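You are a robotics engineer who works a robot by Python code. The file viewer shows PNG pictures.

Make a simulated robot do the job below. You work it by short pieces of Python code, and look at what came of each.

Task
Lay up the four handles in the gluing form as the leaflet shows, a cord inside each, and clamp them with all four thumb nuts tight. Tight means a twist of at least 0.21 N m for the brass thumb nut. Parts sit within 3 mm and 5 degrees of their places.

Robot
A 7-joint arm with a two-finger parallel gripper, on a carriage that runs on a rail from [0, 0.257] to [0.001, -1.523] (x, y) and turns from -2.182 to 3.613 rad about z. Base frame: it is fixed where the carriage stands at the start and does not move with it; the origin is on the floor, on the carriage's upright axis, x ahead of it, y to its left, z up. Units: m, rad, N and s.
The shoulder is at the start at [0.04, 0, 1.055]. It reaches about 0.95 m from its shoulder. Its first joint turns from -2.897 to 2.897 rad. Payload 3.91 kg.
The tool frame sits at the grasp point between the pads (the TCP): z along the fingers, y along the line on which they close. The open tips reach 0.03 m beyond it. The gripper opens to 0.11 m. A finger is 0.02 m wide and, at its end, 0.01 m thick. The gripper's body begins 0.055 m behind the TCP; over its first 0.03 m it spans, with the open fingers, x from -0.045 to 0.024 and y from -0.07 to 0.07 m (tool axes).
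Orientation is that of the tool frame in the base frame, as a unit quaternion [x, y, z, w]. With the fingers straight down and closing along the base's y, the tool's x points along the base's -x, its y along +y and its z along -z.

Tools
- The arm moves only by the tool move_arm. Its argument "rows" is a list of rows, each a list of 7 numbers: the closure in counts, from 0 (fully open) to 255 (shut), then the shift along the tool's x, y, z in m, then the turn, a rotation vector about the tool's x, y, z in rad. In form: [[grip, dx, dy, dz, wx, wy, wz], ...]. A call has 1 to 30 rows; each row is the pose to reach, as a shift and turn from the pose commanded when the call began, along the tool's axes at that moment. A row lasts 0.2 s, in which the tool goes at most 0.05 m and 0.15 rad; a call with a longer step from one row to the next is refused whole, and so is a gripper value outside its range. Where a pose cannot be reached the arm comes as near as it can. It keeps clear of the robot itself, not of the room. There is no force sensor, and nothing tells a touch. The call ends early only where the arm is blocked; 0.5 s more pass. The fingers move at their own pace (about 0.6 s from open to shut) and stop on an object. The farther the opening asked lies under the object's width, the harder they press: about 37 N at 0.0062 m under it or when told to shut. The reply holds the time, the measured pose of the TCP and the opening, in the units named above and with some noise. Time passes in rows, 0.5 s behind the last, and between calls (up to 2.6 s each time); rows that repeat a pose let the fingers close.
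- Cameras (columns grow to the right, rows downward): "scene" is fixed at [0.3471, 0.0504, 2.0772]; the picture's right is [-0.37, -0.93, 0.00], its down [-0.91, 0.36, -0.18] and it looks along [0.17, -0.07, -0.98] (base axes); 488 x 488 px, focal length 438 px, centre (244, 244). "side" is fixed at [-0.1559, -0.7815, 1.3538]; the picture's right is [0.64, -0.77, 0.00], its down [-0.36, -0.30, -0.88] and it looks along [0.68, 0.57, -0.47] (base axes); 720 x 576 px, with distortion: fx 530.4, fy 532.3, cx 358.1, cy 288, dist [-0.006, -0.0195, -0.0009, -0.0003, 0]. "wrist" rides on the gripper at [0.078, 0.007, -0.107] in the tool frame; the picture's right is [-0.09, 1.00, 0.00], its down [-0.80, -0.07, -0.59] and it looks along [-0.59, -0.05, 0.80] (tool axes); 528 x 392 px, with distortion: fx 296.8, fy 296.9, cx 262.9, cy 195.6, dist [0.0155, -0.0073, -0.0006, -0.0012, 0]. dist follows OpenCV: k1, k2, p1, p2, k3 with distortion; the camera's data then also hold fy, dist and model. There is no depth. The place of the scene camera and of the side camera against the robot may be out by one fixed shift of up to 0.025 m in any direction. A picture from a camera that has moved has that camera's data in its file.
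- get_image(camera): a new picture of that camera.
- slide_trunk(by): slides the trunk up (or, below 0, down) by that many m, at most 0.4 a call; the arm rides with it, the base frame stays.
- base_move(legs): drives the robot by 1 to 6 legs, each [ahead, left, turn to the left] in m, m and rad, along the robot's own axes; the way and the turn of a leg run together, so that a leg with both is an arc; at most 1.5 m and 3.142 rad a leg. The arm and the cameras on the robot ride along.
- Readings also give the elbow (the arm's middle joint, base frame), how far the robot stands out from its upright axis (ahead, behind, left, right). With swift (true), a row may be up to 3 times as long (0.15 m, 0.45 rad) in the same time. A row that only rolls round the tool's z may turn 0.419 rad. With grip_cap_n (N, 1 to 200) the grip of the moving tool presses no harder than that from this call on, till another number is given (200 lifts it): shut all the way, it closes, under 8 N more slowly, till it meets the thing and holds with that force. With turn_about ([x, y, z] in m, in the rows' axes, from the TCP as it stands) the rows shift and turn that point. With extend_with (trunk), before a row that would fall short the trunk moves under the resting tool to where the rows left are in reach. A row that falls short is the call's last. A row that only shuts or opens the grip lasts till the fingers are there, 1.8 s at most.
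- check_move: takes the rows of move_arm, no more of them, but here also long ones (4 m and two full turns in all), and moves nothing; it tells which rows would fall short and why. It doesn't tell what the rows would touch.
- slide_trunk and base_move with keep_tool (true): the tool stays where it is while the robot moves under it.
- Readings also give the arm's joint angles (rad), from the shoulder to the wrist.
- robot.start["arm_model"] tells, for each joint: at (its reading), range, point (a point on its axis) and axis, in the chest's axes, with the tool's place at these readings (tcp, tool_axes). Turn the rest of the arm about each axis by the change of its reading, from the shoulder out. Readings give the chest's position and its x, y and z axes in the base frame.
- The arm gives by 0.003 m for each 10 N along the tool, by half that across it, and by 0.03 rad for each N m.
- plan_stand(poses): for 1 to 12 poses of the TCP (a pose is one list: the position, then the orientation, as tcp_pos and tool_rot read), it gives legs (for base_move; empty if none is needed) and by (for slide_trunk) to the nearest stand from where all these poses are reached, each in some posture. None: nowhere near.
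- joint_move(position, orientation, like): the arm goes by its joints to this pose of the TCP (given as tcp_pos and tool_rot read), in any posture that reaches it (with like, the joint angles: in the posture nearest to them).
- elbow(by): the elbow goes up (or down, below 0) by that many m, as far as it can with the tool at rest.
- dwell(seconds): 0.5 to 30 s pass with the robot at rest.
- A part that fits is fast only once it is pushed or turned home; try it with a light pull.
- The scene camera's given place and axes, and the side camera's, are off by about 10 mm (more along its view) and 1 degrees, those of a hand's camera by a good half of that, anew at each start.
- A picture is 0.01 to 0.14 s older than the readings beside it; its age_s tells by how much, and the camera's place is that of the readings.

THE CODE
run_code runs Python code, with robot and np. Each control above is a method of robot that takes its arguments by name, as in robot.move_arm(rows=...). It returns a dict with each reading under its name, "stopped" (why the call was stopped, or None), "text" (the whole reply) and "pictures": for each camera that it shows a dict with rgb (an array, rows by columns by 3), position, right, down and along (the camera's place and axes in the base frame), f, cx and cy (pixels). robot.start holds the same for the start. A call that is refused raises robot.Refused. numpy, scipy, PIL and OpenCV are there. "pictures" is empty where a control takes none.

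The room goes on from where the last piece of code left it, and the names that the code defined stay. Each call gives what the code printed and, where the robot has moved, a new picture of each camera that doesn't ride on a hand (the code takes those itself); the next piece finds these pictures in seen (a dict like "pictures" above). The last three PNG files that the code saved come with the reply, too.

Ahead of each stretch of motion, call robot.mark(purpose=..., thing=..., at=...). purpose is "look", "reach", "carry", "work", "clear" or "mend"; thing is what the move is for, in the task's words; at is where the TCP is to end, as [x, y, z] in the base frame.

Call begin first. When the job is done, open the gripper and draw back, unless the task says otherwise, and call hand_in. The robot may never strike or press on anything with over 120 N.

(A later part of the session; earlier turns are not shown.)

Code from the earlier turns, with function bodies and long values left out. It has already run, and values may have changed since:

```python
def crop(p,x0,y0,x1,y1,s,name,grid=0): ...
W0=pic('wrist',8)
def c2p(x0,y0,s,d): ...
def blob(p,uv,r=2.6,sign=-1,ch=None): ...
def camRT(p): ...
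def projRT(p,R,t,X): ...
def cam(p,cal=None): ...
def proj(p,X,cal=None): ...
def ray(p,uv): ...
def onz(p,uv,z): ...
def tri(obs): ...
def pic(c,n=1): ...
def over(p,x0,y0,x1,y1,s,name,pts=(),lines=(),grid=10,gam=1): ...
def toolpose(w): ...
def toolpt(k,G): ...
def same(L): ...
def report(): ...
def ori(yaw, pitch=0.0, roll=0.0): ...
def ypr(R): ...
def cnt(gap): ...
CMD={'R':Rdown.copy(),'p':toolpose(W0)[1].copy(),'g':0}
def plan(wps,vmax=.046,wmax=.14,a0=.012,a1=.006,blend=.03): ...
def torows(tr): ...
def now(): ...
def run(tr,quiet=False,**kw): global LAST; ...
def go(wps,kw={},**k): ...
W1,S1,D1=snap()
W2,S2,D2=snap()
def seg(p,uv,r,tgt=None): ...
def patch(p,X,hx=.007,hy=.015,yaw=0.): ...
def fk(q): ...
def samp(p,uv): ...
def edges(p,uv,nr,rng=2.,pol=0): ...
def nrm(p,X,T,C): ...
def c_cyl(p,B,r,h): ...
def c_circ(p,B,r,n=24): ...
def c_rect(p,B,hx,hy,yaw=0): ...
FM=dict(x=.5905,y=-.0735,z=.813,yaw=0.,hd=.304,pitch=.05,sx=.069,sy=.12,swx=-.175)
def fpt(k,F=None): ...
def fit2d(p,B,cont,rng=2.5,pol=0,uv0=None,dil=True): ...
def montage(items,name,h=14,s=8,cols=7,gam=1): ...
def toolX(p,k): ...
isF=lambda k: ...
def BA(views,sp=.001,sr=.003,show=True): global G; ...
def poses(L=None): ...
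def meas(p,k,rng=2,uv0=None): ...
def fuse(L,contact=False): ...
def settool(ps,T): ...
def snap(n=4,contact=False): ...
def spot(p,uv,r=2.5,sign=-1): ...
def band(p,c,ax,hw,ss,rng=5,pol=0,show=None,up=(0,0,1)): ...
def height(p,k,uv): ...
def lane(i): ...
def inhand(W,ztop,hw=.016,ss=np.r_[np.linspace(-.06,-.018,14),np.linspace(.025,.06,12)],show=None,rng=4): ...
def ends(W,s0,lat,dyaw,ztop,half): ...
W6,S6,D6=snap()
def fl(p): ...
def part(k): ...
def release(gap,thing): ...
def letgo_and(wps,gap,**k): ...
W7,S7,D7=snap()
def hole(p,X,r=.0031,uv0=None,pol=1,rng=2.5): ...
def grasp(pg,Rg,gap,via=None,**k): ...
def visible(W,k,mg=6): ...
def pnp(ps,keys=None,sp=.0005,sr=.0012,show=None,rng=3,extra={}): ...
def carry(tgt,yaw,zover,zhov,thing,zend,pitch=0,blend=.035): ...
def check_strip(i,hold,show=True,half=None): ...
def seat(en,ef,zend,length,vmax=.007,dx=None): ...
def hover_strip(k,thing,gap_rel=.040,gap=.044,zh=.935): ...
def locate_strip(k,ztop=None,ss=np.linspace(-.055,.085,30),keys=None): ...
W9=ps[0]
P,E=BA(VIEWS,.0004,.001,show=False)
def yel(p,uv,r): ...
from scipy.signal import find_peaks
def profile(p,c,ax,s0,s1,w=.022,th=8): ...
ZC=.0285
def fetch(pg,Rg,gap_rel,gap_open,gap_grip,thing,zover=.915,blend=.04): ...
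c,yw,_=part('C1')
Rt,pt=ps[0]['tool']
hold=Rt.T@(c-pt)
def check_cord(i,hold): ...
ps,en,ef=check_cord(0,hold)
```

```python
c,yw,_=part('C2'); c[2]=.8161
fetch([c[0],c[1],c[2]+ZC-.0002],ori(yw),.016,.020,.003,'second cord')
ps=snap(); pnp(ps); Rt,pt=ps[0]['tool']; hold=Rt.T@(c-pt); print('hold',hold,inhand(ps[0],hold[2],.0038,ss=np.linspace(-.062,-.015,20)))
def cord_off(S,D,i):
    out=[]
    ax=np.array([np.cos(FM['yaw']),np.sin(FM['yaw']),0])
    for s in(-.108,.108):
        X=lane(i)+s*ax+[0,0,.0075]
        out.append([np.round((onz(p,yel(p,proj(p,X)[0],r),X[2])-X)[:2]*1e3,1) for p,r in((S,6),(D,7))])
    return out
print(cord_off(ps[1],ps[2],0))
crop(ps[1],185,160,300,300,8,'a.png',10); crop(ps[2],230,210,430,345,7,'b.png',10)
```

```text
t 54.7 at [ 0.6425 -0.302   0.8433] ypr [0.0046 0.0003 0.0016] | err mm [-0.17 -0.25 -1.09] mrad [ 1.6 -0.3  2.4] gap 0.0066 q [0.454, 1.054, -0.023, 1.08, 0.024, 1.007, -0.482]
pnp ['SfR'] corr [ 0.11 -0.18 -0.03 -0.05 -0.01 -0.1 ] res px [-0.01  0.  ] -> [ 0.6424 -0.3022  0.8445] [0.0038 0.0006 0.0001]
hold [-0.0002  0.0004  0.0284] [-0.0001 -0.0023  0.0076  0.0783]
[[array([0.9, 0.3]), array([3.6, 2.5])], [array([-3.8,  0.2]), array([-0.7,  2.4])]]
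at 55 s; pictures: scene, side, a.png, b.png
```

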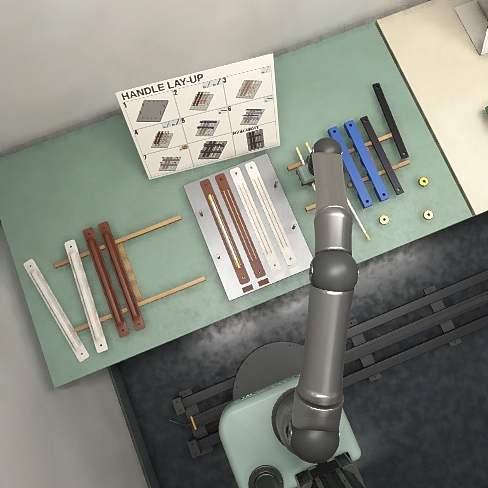

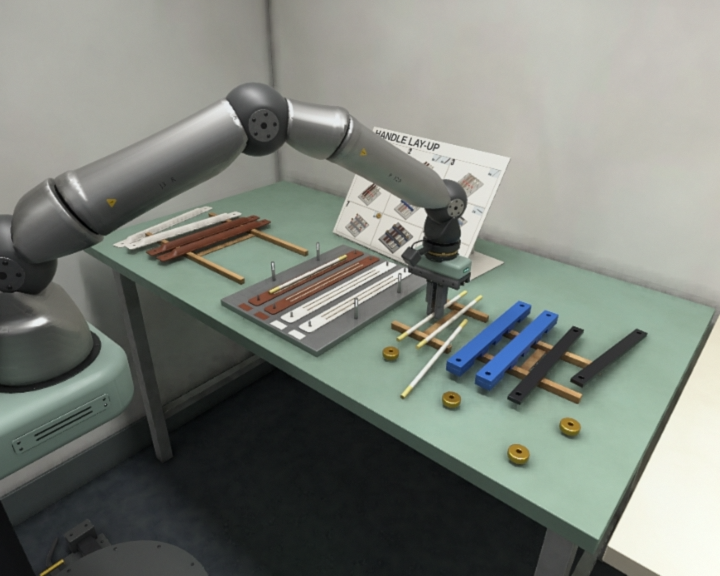

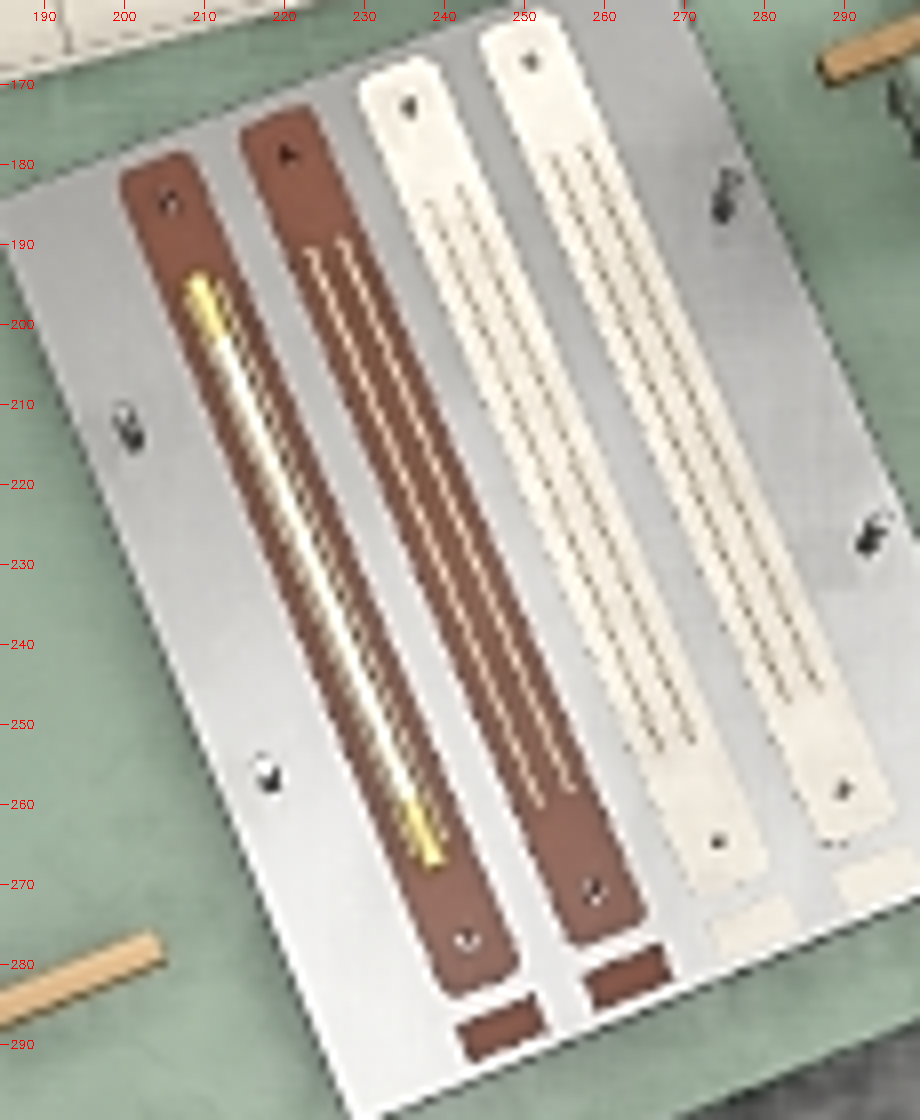

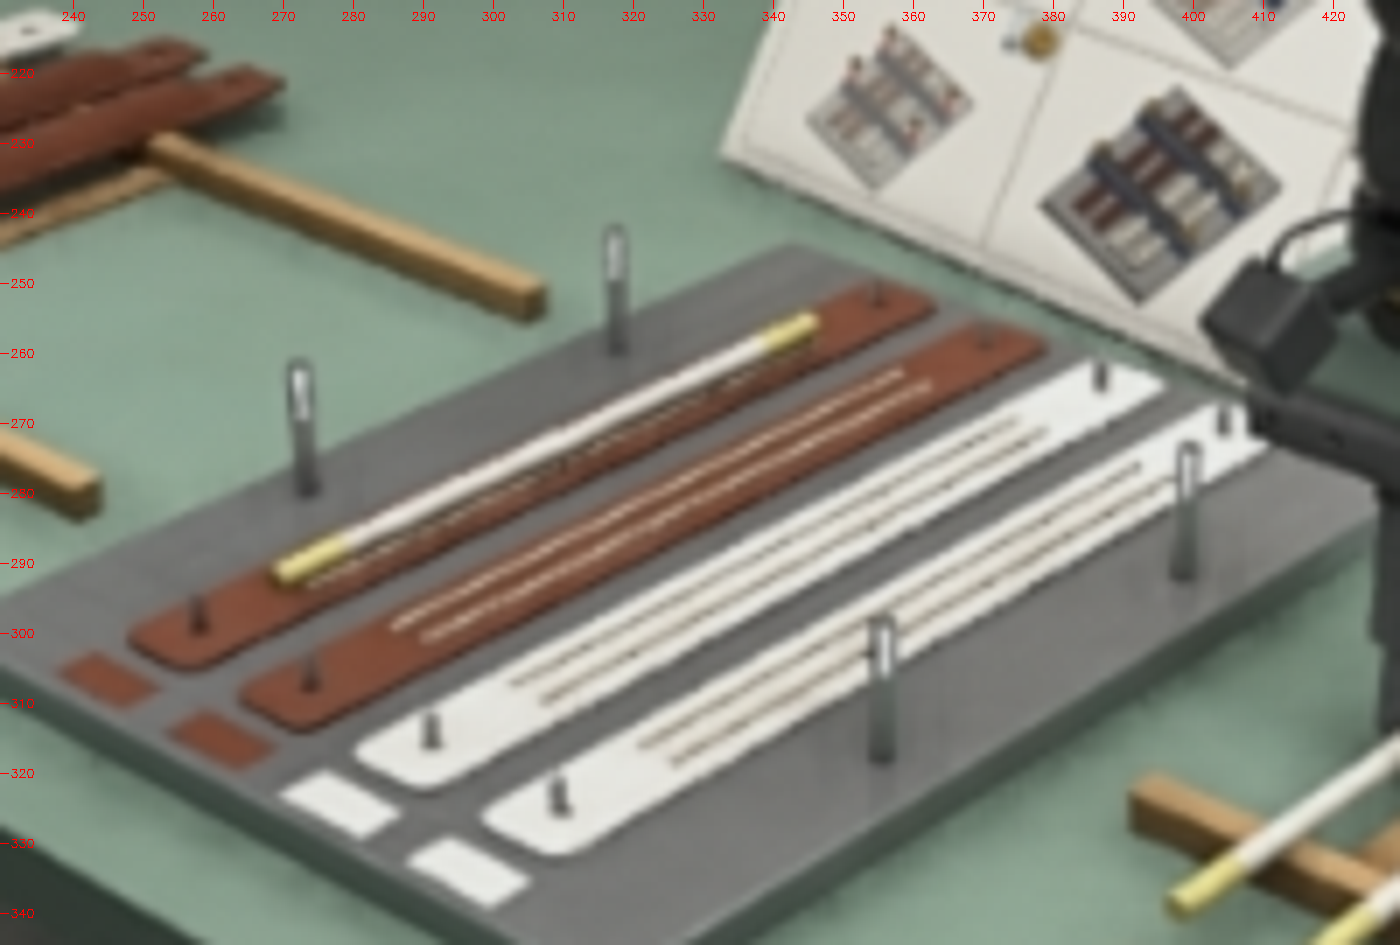

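```python
carry(lane(1)+[hold[0]-.0002,-.0005,0],FM['yaw']-.001,.915,.8497,'second cord',.8497)
ps,en,ef=check_cord(1,hold); W=ps[0]
for i in (0,1): print(i,profile(W,lane(i)+[0,0,.0028],[1,FM['yaw'],0],-.055,-.03,th=20))
```

```text
t 57.8 at [ 0.6007 -0.0476  0.8488] ypr [ 0.0041  0.0002 -0.001 ] | err mm [-0.31  0.65 -0.88] mrad [-1.  -0.2  3.8] gap 0.0067 q [0.061, 0.784, -0.037, 1.628, 0.04, 0.73, -0.119]
no marks [ 0.601  -0.0484  0.8495] [ 0.0026 -0.0001  0.0002]
in hand [-0.     -0.0002  0.0075  0.091 ] ends off mm [-0.1335 -0.8221  8.0241] [-0.134  -0.5799  7.9963]
0 [(-17.35, -159), (-16.6, 65), (-7.85, 124), (-5.55, -148), (-2.8, 138), (5.15, -78), (7.05, -99), (15.05, 88)]
1 [(-16.2, -141), (-7.9, 99), (-5.7, -162), (-4.9, 226), (2.95, -153), (4.8, 129), (7.05, -94), (15.7, 94)]
at 58 s; pictures: scene, side, a.png, b.png
```

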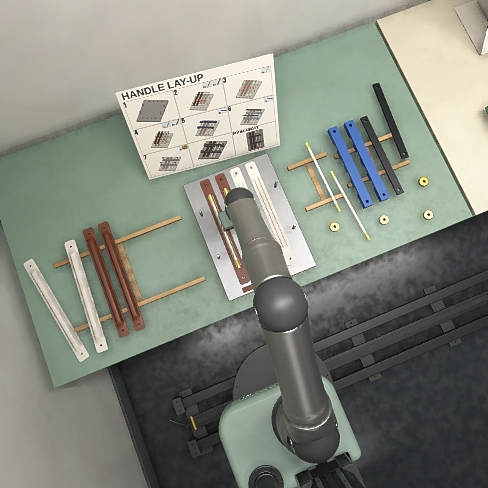

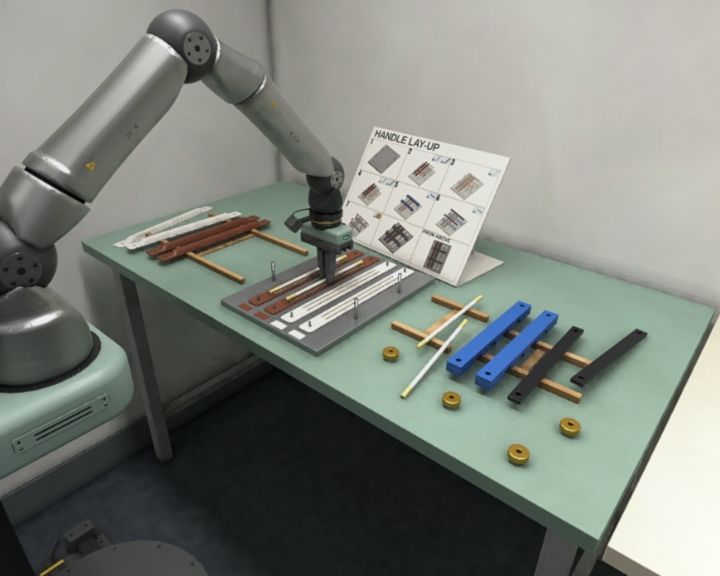

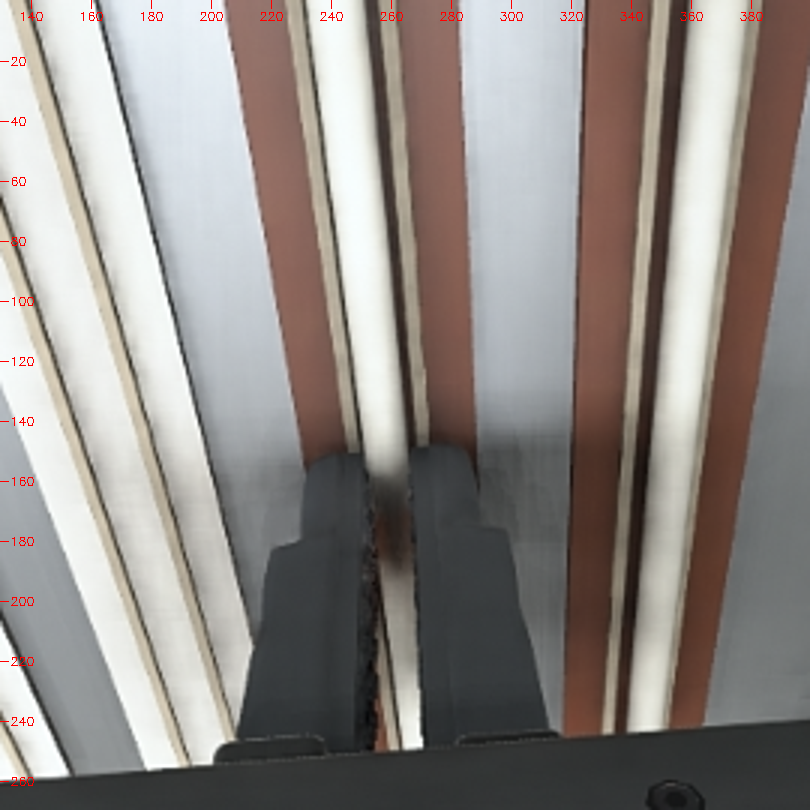

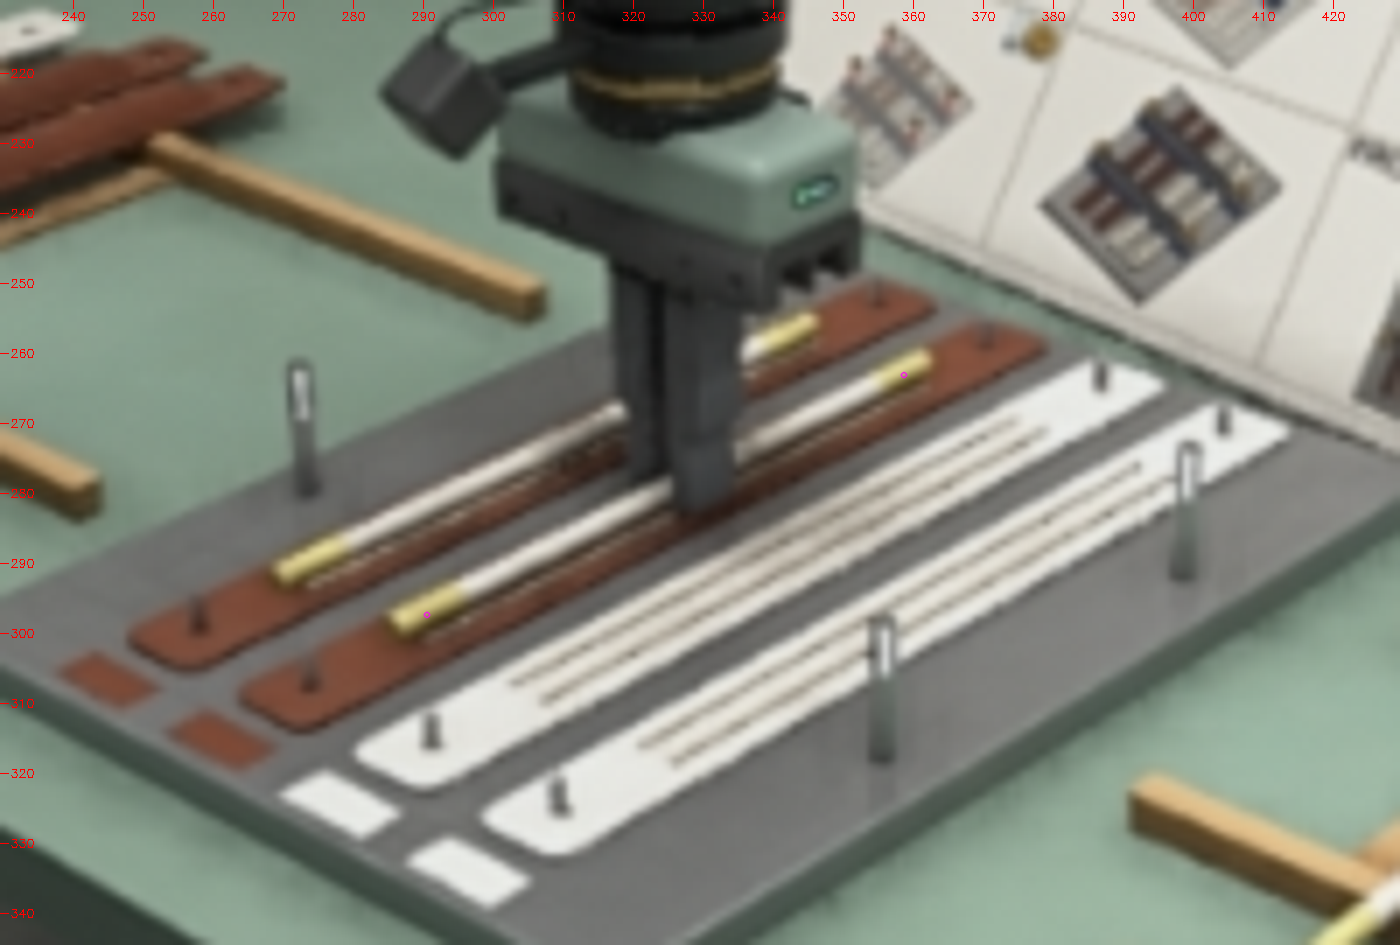

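```python
c,yw,_=part('C3'); c[2]=.8161
fetch([c[0],c[1],c[2]+ZC-.0002],ori(yw),.016,.020,.003,'third cord')
ps=snap(); pnp(ps); Rt,pt=ps[0]['tool']; hold=Rt.T@(c-pt); print('hold',hold,inhand(ps[0],hold[2],.0038,ss=np.linspace(-.062,-.015,20)))
crop(ps[0],0,0,528,280,2,'a.png',20); W12=ps[0]
c4,yw4,p4=part('C4'); print(profile(W12,c4-[0,0,.001],P['C4f']-P['C4n'],.06,.09,th=8),cam(W12)[1]-c4)
```

```text
t 62.2 at [ 0.6461 -0.3387  0.8436] ypr [ 0.0228 -0.003   0.0025] | err mm [ 0.11  0.86 -0.85] mrad [ 2.4  3.1 -4.1] gap 0.007 q [0.496, 1.124, -0.037, 0.932, 0.04, 1.087, -0.553]
pnp ['SfR'] corr [ 0.1   0.24  0.35  0.29 -0.06 -0.05] res px [0.01 0.01] -> [ 0.646  -0.3396  0.8457] [ 0.0226 -0.0002  0.0027]
hold [0.     0.     0.0296] [-0.0001  0.0032  0.0075  0.0619]
[(-5.05, -9), (-4.2, 127), (3.5, -56)] [0.0309 0.0454 0.1432]
at 62 s; pictures: scene, side, a.png
```

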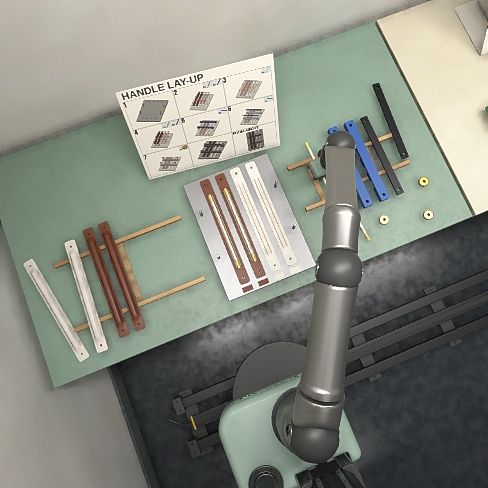

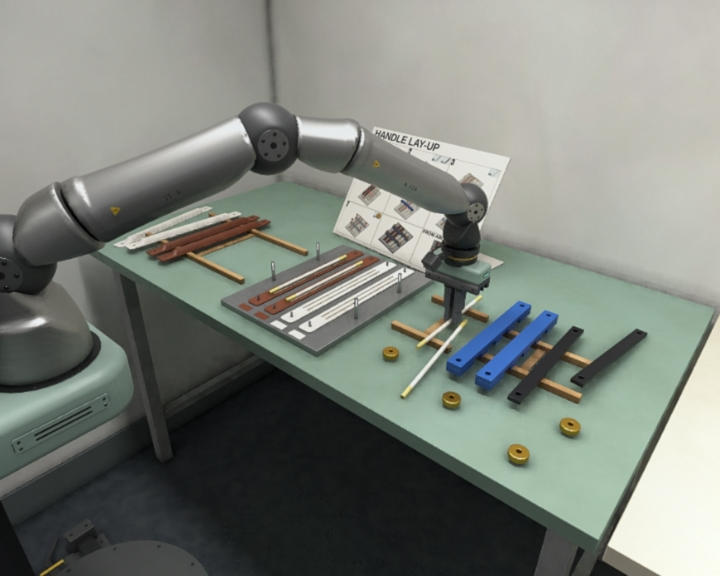

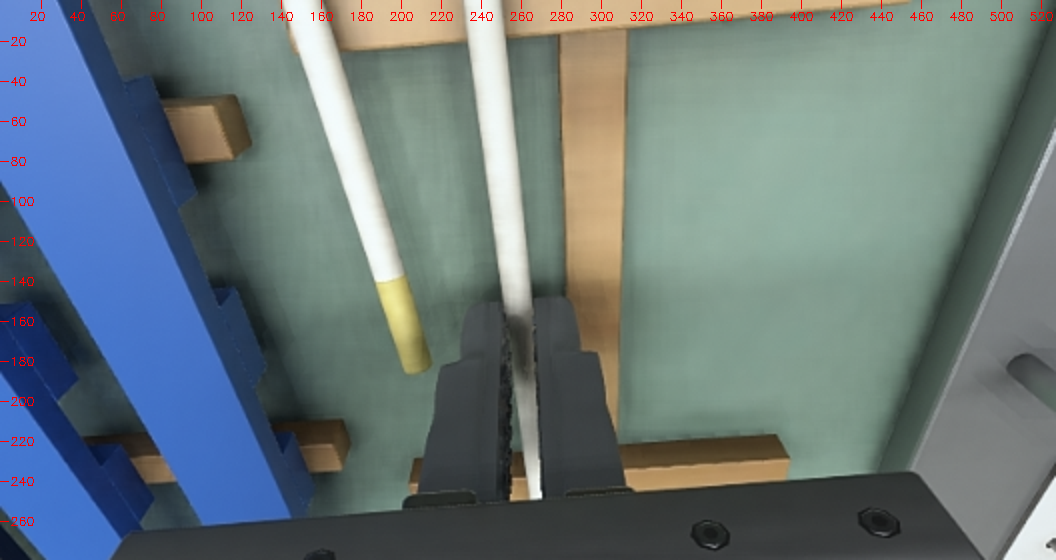

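```python
carry(lane(2)+[hold[0]-.0001,0,0],FM['yaw']-.002,.915,.8498,'third cord',.8498)
ps,en,ef=check_cord(2,hold); W=ps[0]
for i in (1,2): print(i,profile(W,lane(i)+[0,0,.0028],[1,FM['yaw'],0],-.055,-.03,th=20))
```

```text
t 65.4 at [ 0.6021 -0.098   0.8496] ypr [ 0.0059 -0.0038 -0.001 ] | err mm [ 0.81 -0.27 -0.19] mrad [-1.   3.8  6.6] gap 0.007 q [0.154, 0.796, -0.03, 1.599, 0.035, 0.749, -0.202]
pnp ['SnR'] corr [ 0.29  0.06 -0.02  0.02 -0.06  0.11] res px [0.   0.01] -> [ 0.6016 -0.0983  0.8502] [ 0.0033 -0.0017  0.0019]
in hand [-0.0001  0.0018  0.0072  0.0931] ends off mm [ 0.1646 -0.9985  7.7464] [ 0.162  -0.1782  7.3702]
1 [(-17.05, -157), (-16.3, 64), (-7.7, 118), (-6.85, -20), (-5.3, -168), (-3.9, 140), (4.25, -204), (5.1, 146), (7.25, -101), (15.2, 80)]
2 [(-15.65, 48), (-7.35, -84), (-5.45, -44), (-4.7, 120), (2.8, -91), (5.5, 62), (7.1, -27), (7.8, 97), (16.15, -84)]
at 65 s; pictures: scene, side, a.png, b.png
```

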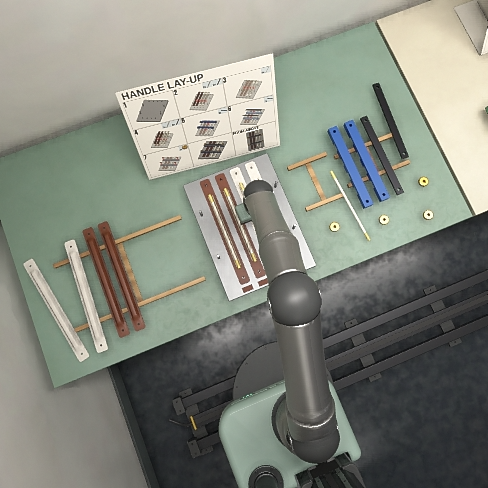

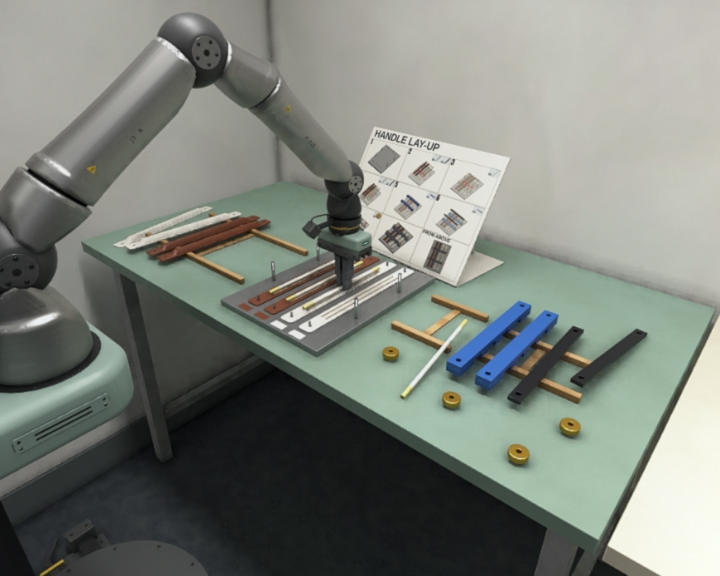

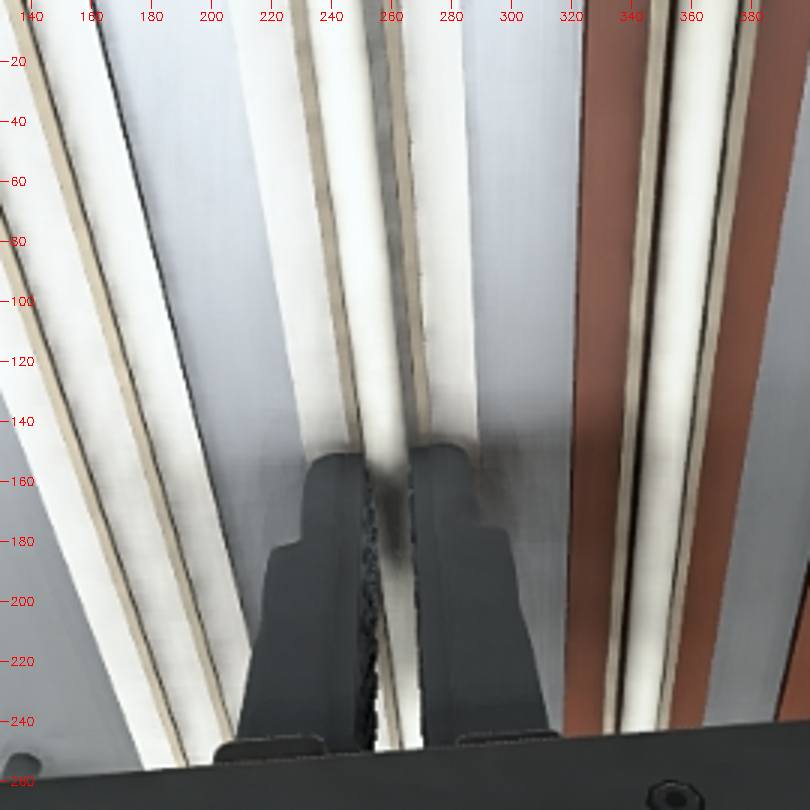

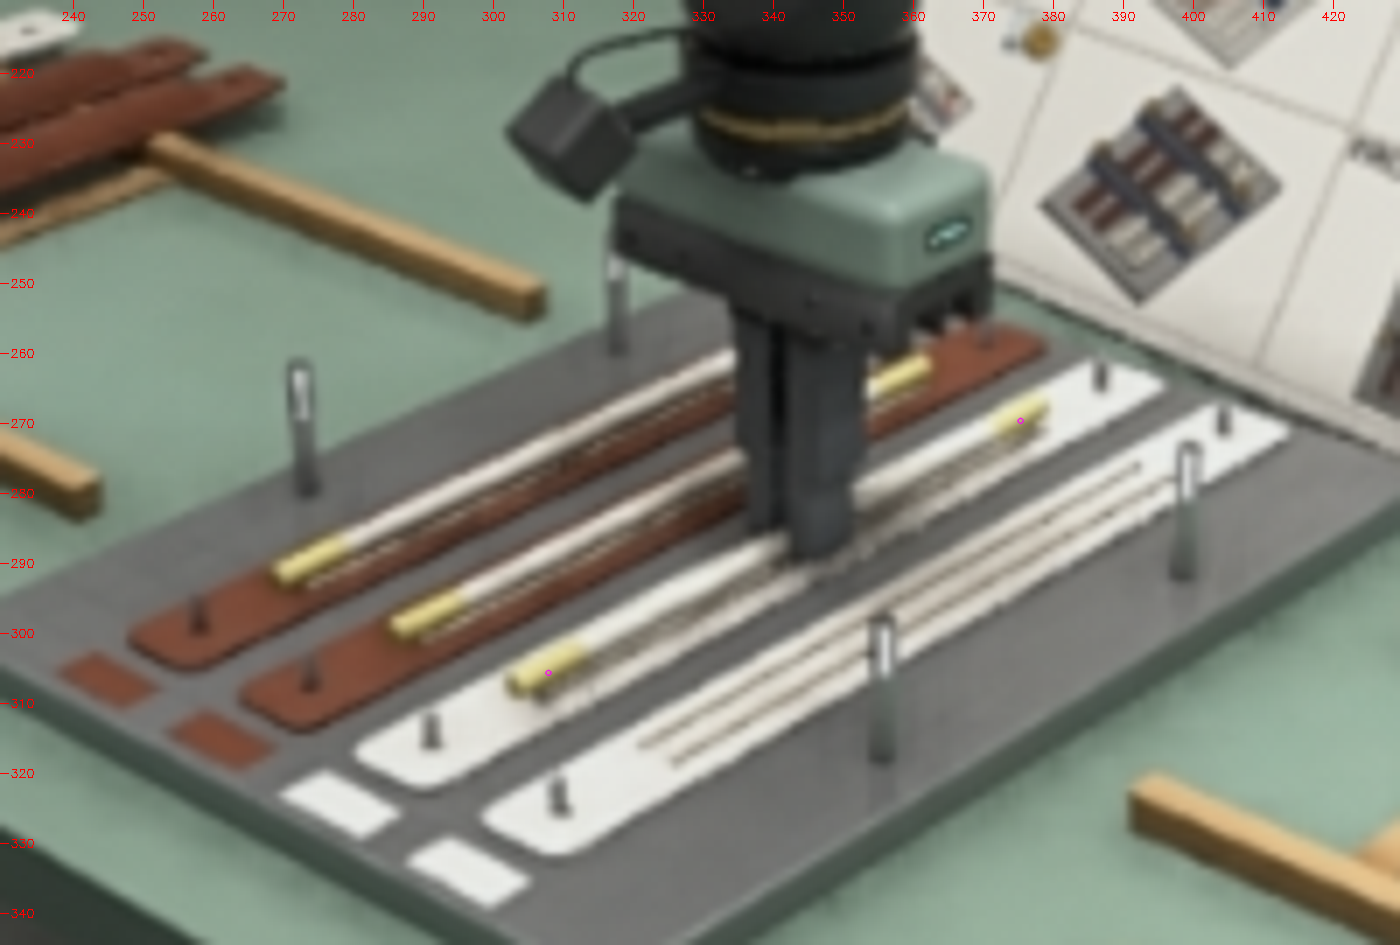

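```python
print('rail edge',onz(W0,(300,205),.8123),onz(W0,(300,209.3),.8123))
c,yw,pt4=part('C4'); c[2]-=.0008; R4=ori(yw,pt4); pg=c-R4[:,2]*(ZC-.0004)
fetch(pg,R4,.016,.018,.003,'fourth cord')
ps=snap(); pnp(ps); Rt,pt=ps[0]['tool']; hold=Rt.T@(c-pt); print('hold',hold,inhand(ps[0],hold[2],.0038,ss=np.linspace(-.062,-.015,20)))
crop(ps[0],0,0,528,280,2,'a.png',20); W13=ps[0]; crop(ps[2],360,250,520,410,6,'b.png',10)
```

```text
rail edge [ 0.5657 -0.3577  0.8123] [ 0.5767 -0.3579  0.8123]
t 69.9 at [ 0.5305 -0.3792  0.8422] ypr [0.1134 0.0906 0.0005] | err mm [1.04 1.68 0.71] mrad [0.3 1.4 2.5] gap 0.007 q [0.702, 0.89, 0.028, 1.438, 0.063, 0.75, -0.843]
no marks [ 0.5292 -0.381   0.8414] [ 0.1129  0.0915 -0.0009]
hold [-0.0003  0.0001  0.0281] [ 0.     -0.0043  0.0075  0.0814]
at 70 s; pictures: scene, side, a.png, b.png
```

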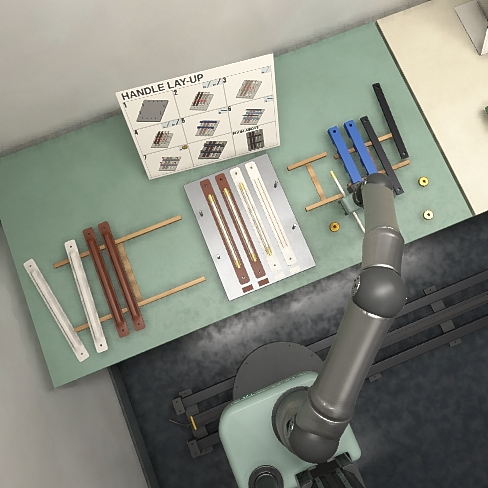

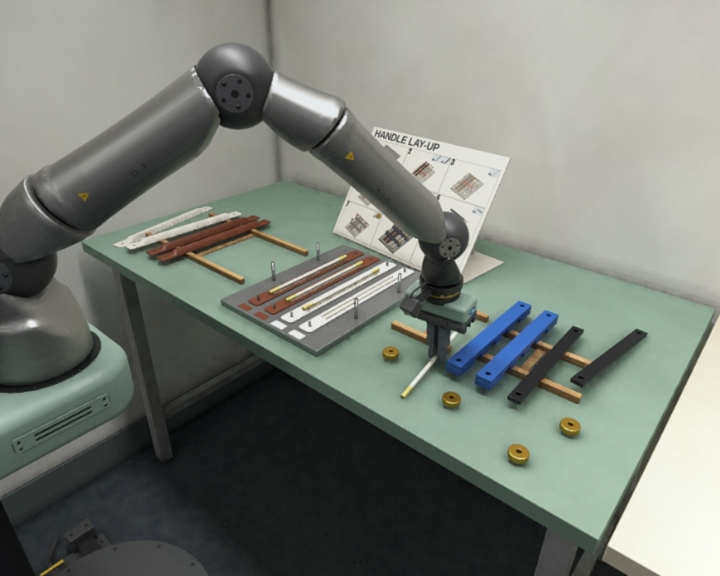

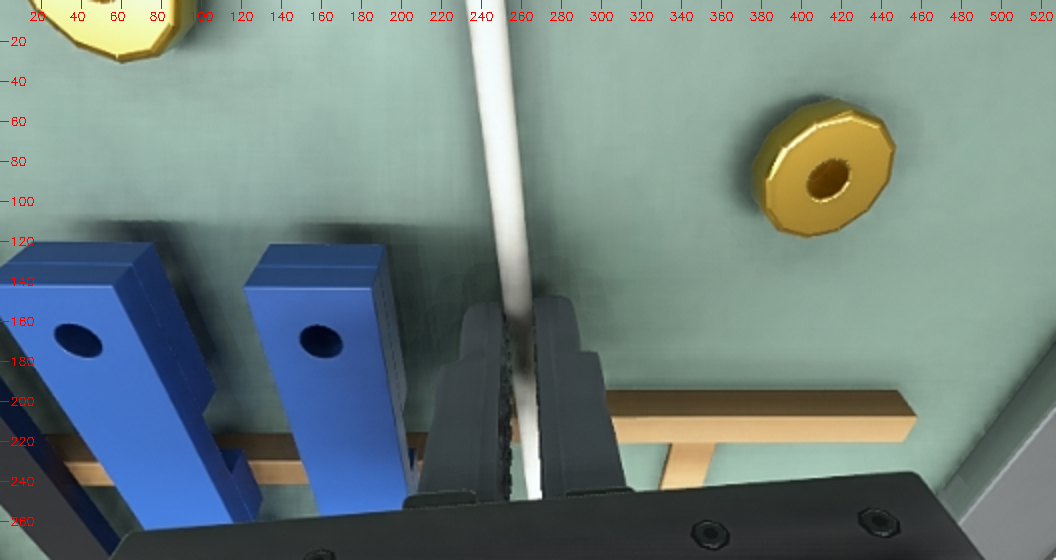

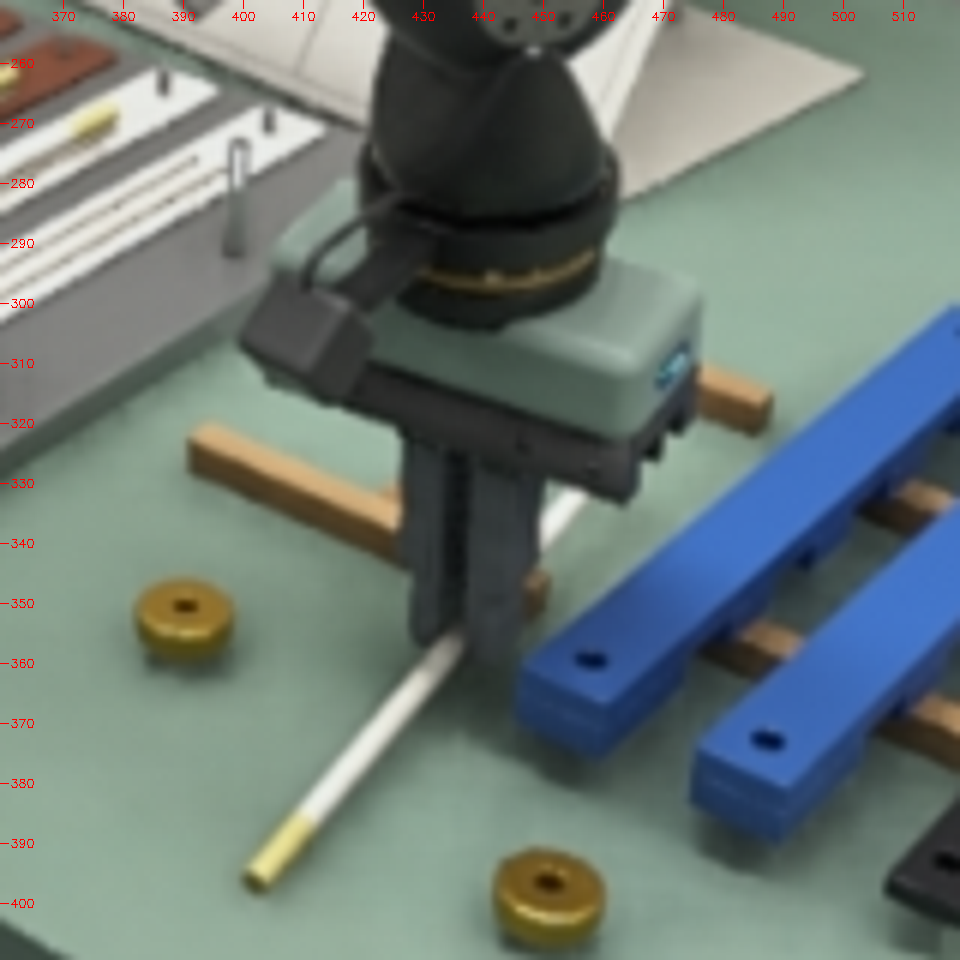

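```python
carry(lane(3)+[hold[0]-.0001,0,0],FM['yaw']-.001,.915,.8498,'fourth cord',.8498)
ps,en,ef=check_cord(3,hold); W=ps[0]
for i in (2,3): print(i,profile(W,lane(i)+[0,0,.0028],[1,FM['yaw'],0],-.055,-.03,th=20))
```

```text
t 73.0 at [ 0.6006 -0.1468  0.8485] ypr [ 0.0025 -0.0052  0.0026] | err mm [-0.54  0.98 -1.32] mrad [2.5 5.2 2.2] gap 0.007 q [0.239, 0.819, -0.028, 1.555, 0.03, 0.773, -0.281]
pnp ['SnR'] corr [ 0.14  0.08 -0.02  0.02 -0.03  0.  ] res px [0. 0.] -> [ 0.6006 -0.1475  0.8493] [ 0.0016 -0.0043  0.0018]
in hand [-0.     -0.0018  0.0074  0.1022] ends off mm [-0.7218  0.4752  8.6508] [-0.7233  0.1341  7.7176]
2 [(-16.4, -78), (-15.7, 152), (-7.25, -121), (-6.6, 69), (-4.5, -104), (-3.1, 91), (4.95, -187), (5.95, 146), (8.3, 74), (16.1, -111)]
3 [(-15.95, 48), (-7.75, -72), (-5.55, -108), (-4.85, 30), (-3.75, 130), (4.0, -124), (5.05, 83), (7.45, 86), (15.75, -83)]
at 73 s; pictures: scene, side, a.png, b.png
```

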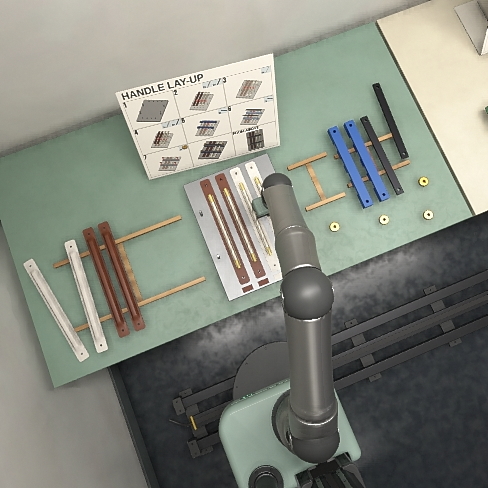

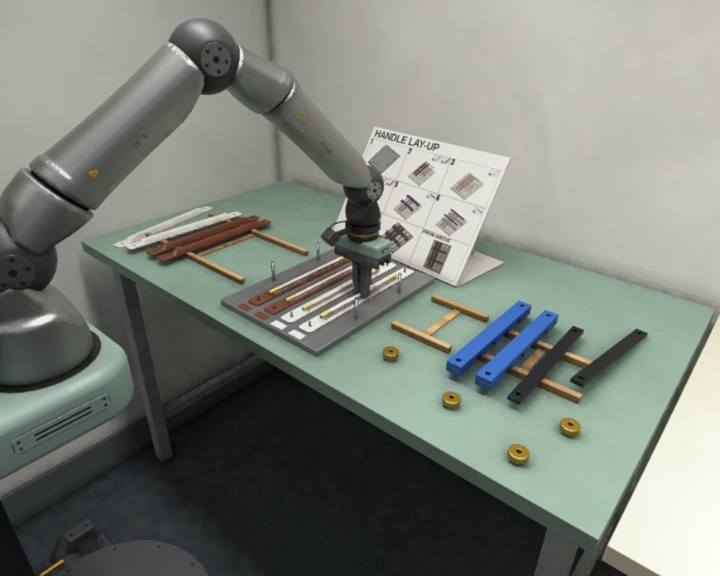

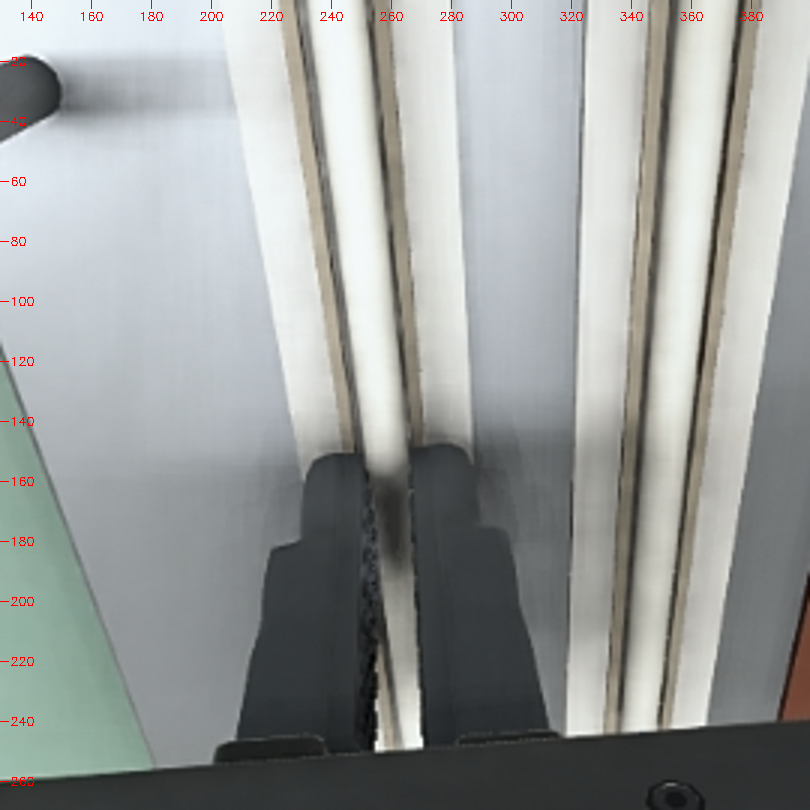

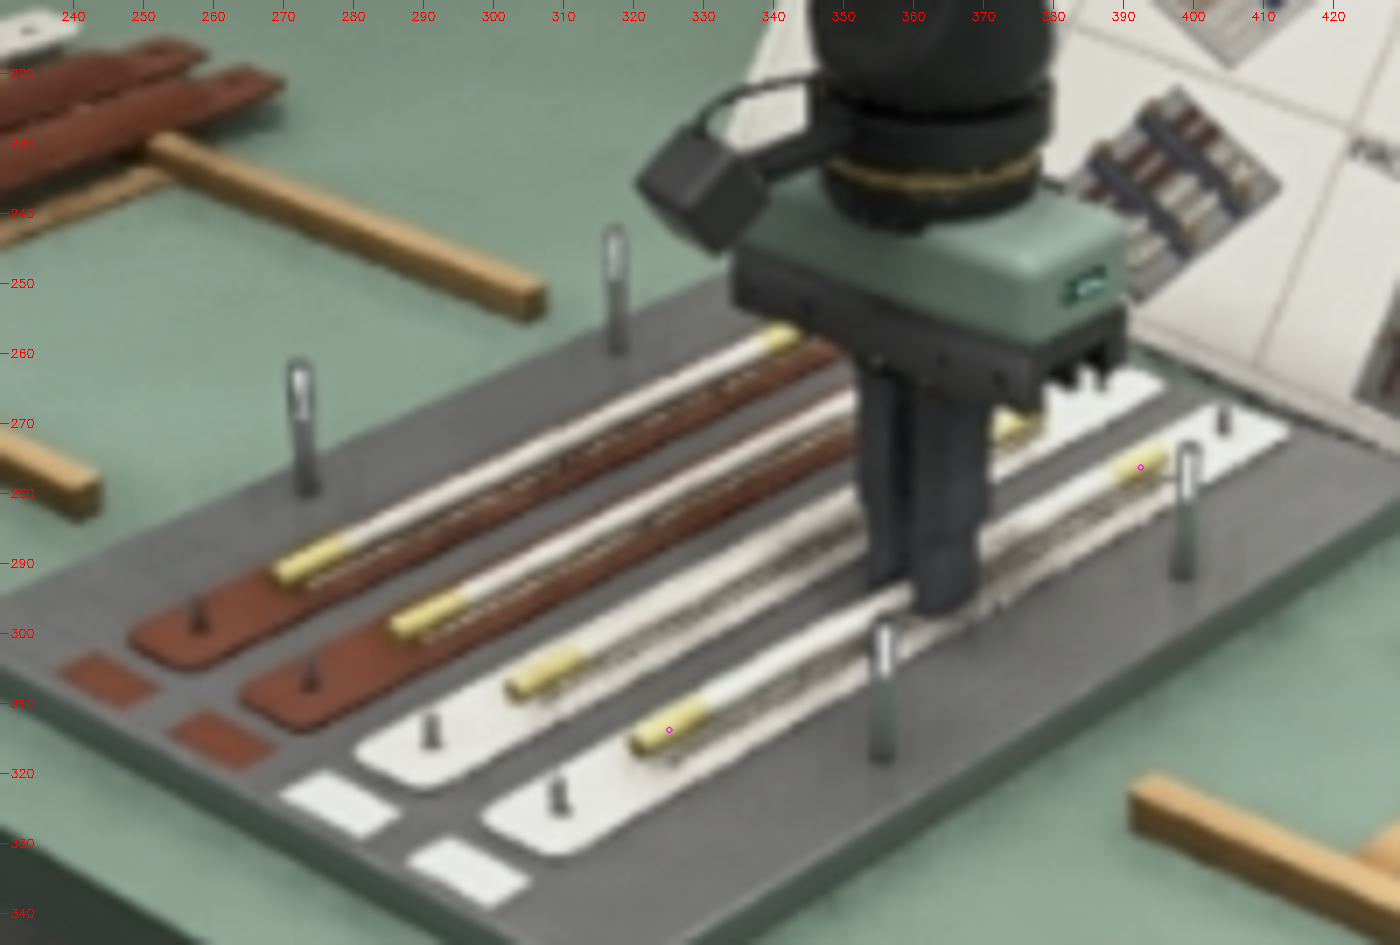

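```python
hover_strip('Ub1','first brown upper strip',gap_rel=.016,gap=.0385)
ps,c,yw=locate_strip('Ub1',.815); print(c,yw); crop(ps[0],0,0,528,280,3,'a.png',20); W14,S14,D14=ps
pts=np.array([lane(i)+[s,s*FM['yaw'],.0066] for i in range(4) for s in(-.119,.119)])
over(S14,190,160,300,290,10,'b.png',proj(S14,pts)); over(D14,240,235,420,345,8,'c.png',proj(D14,pts))
```

```text
t 77.5 at [0.5905 0.3319 0.9337] ypr [ 0.0021  0.0021 -0.0019] | err mm [-0.1   0.55 -1.32] mrad [-1.9 -2.1  3.4] gap 0.039 q [-0.538, 0.841, 0.009, 1.232, -0.01, 1.066, 0.546]
no marks [0.5905 0.3317 0.9351] [ 0.0023  0.0031 -0.0005]
far hole along 0.27 side -0.26 dil -0.02761860813497879
prior [0.5906 0.3313 0.815 ] -0.0012248922476056755 band [-0.0001  0.0025  0.0319  0.0791]
[0.5908 0.3312 0.815 ] 0.0013084567339556549
at 78 s; pictures: scene, side, a.png, b.png, c.png
```

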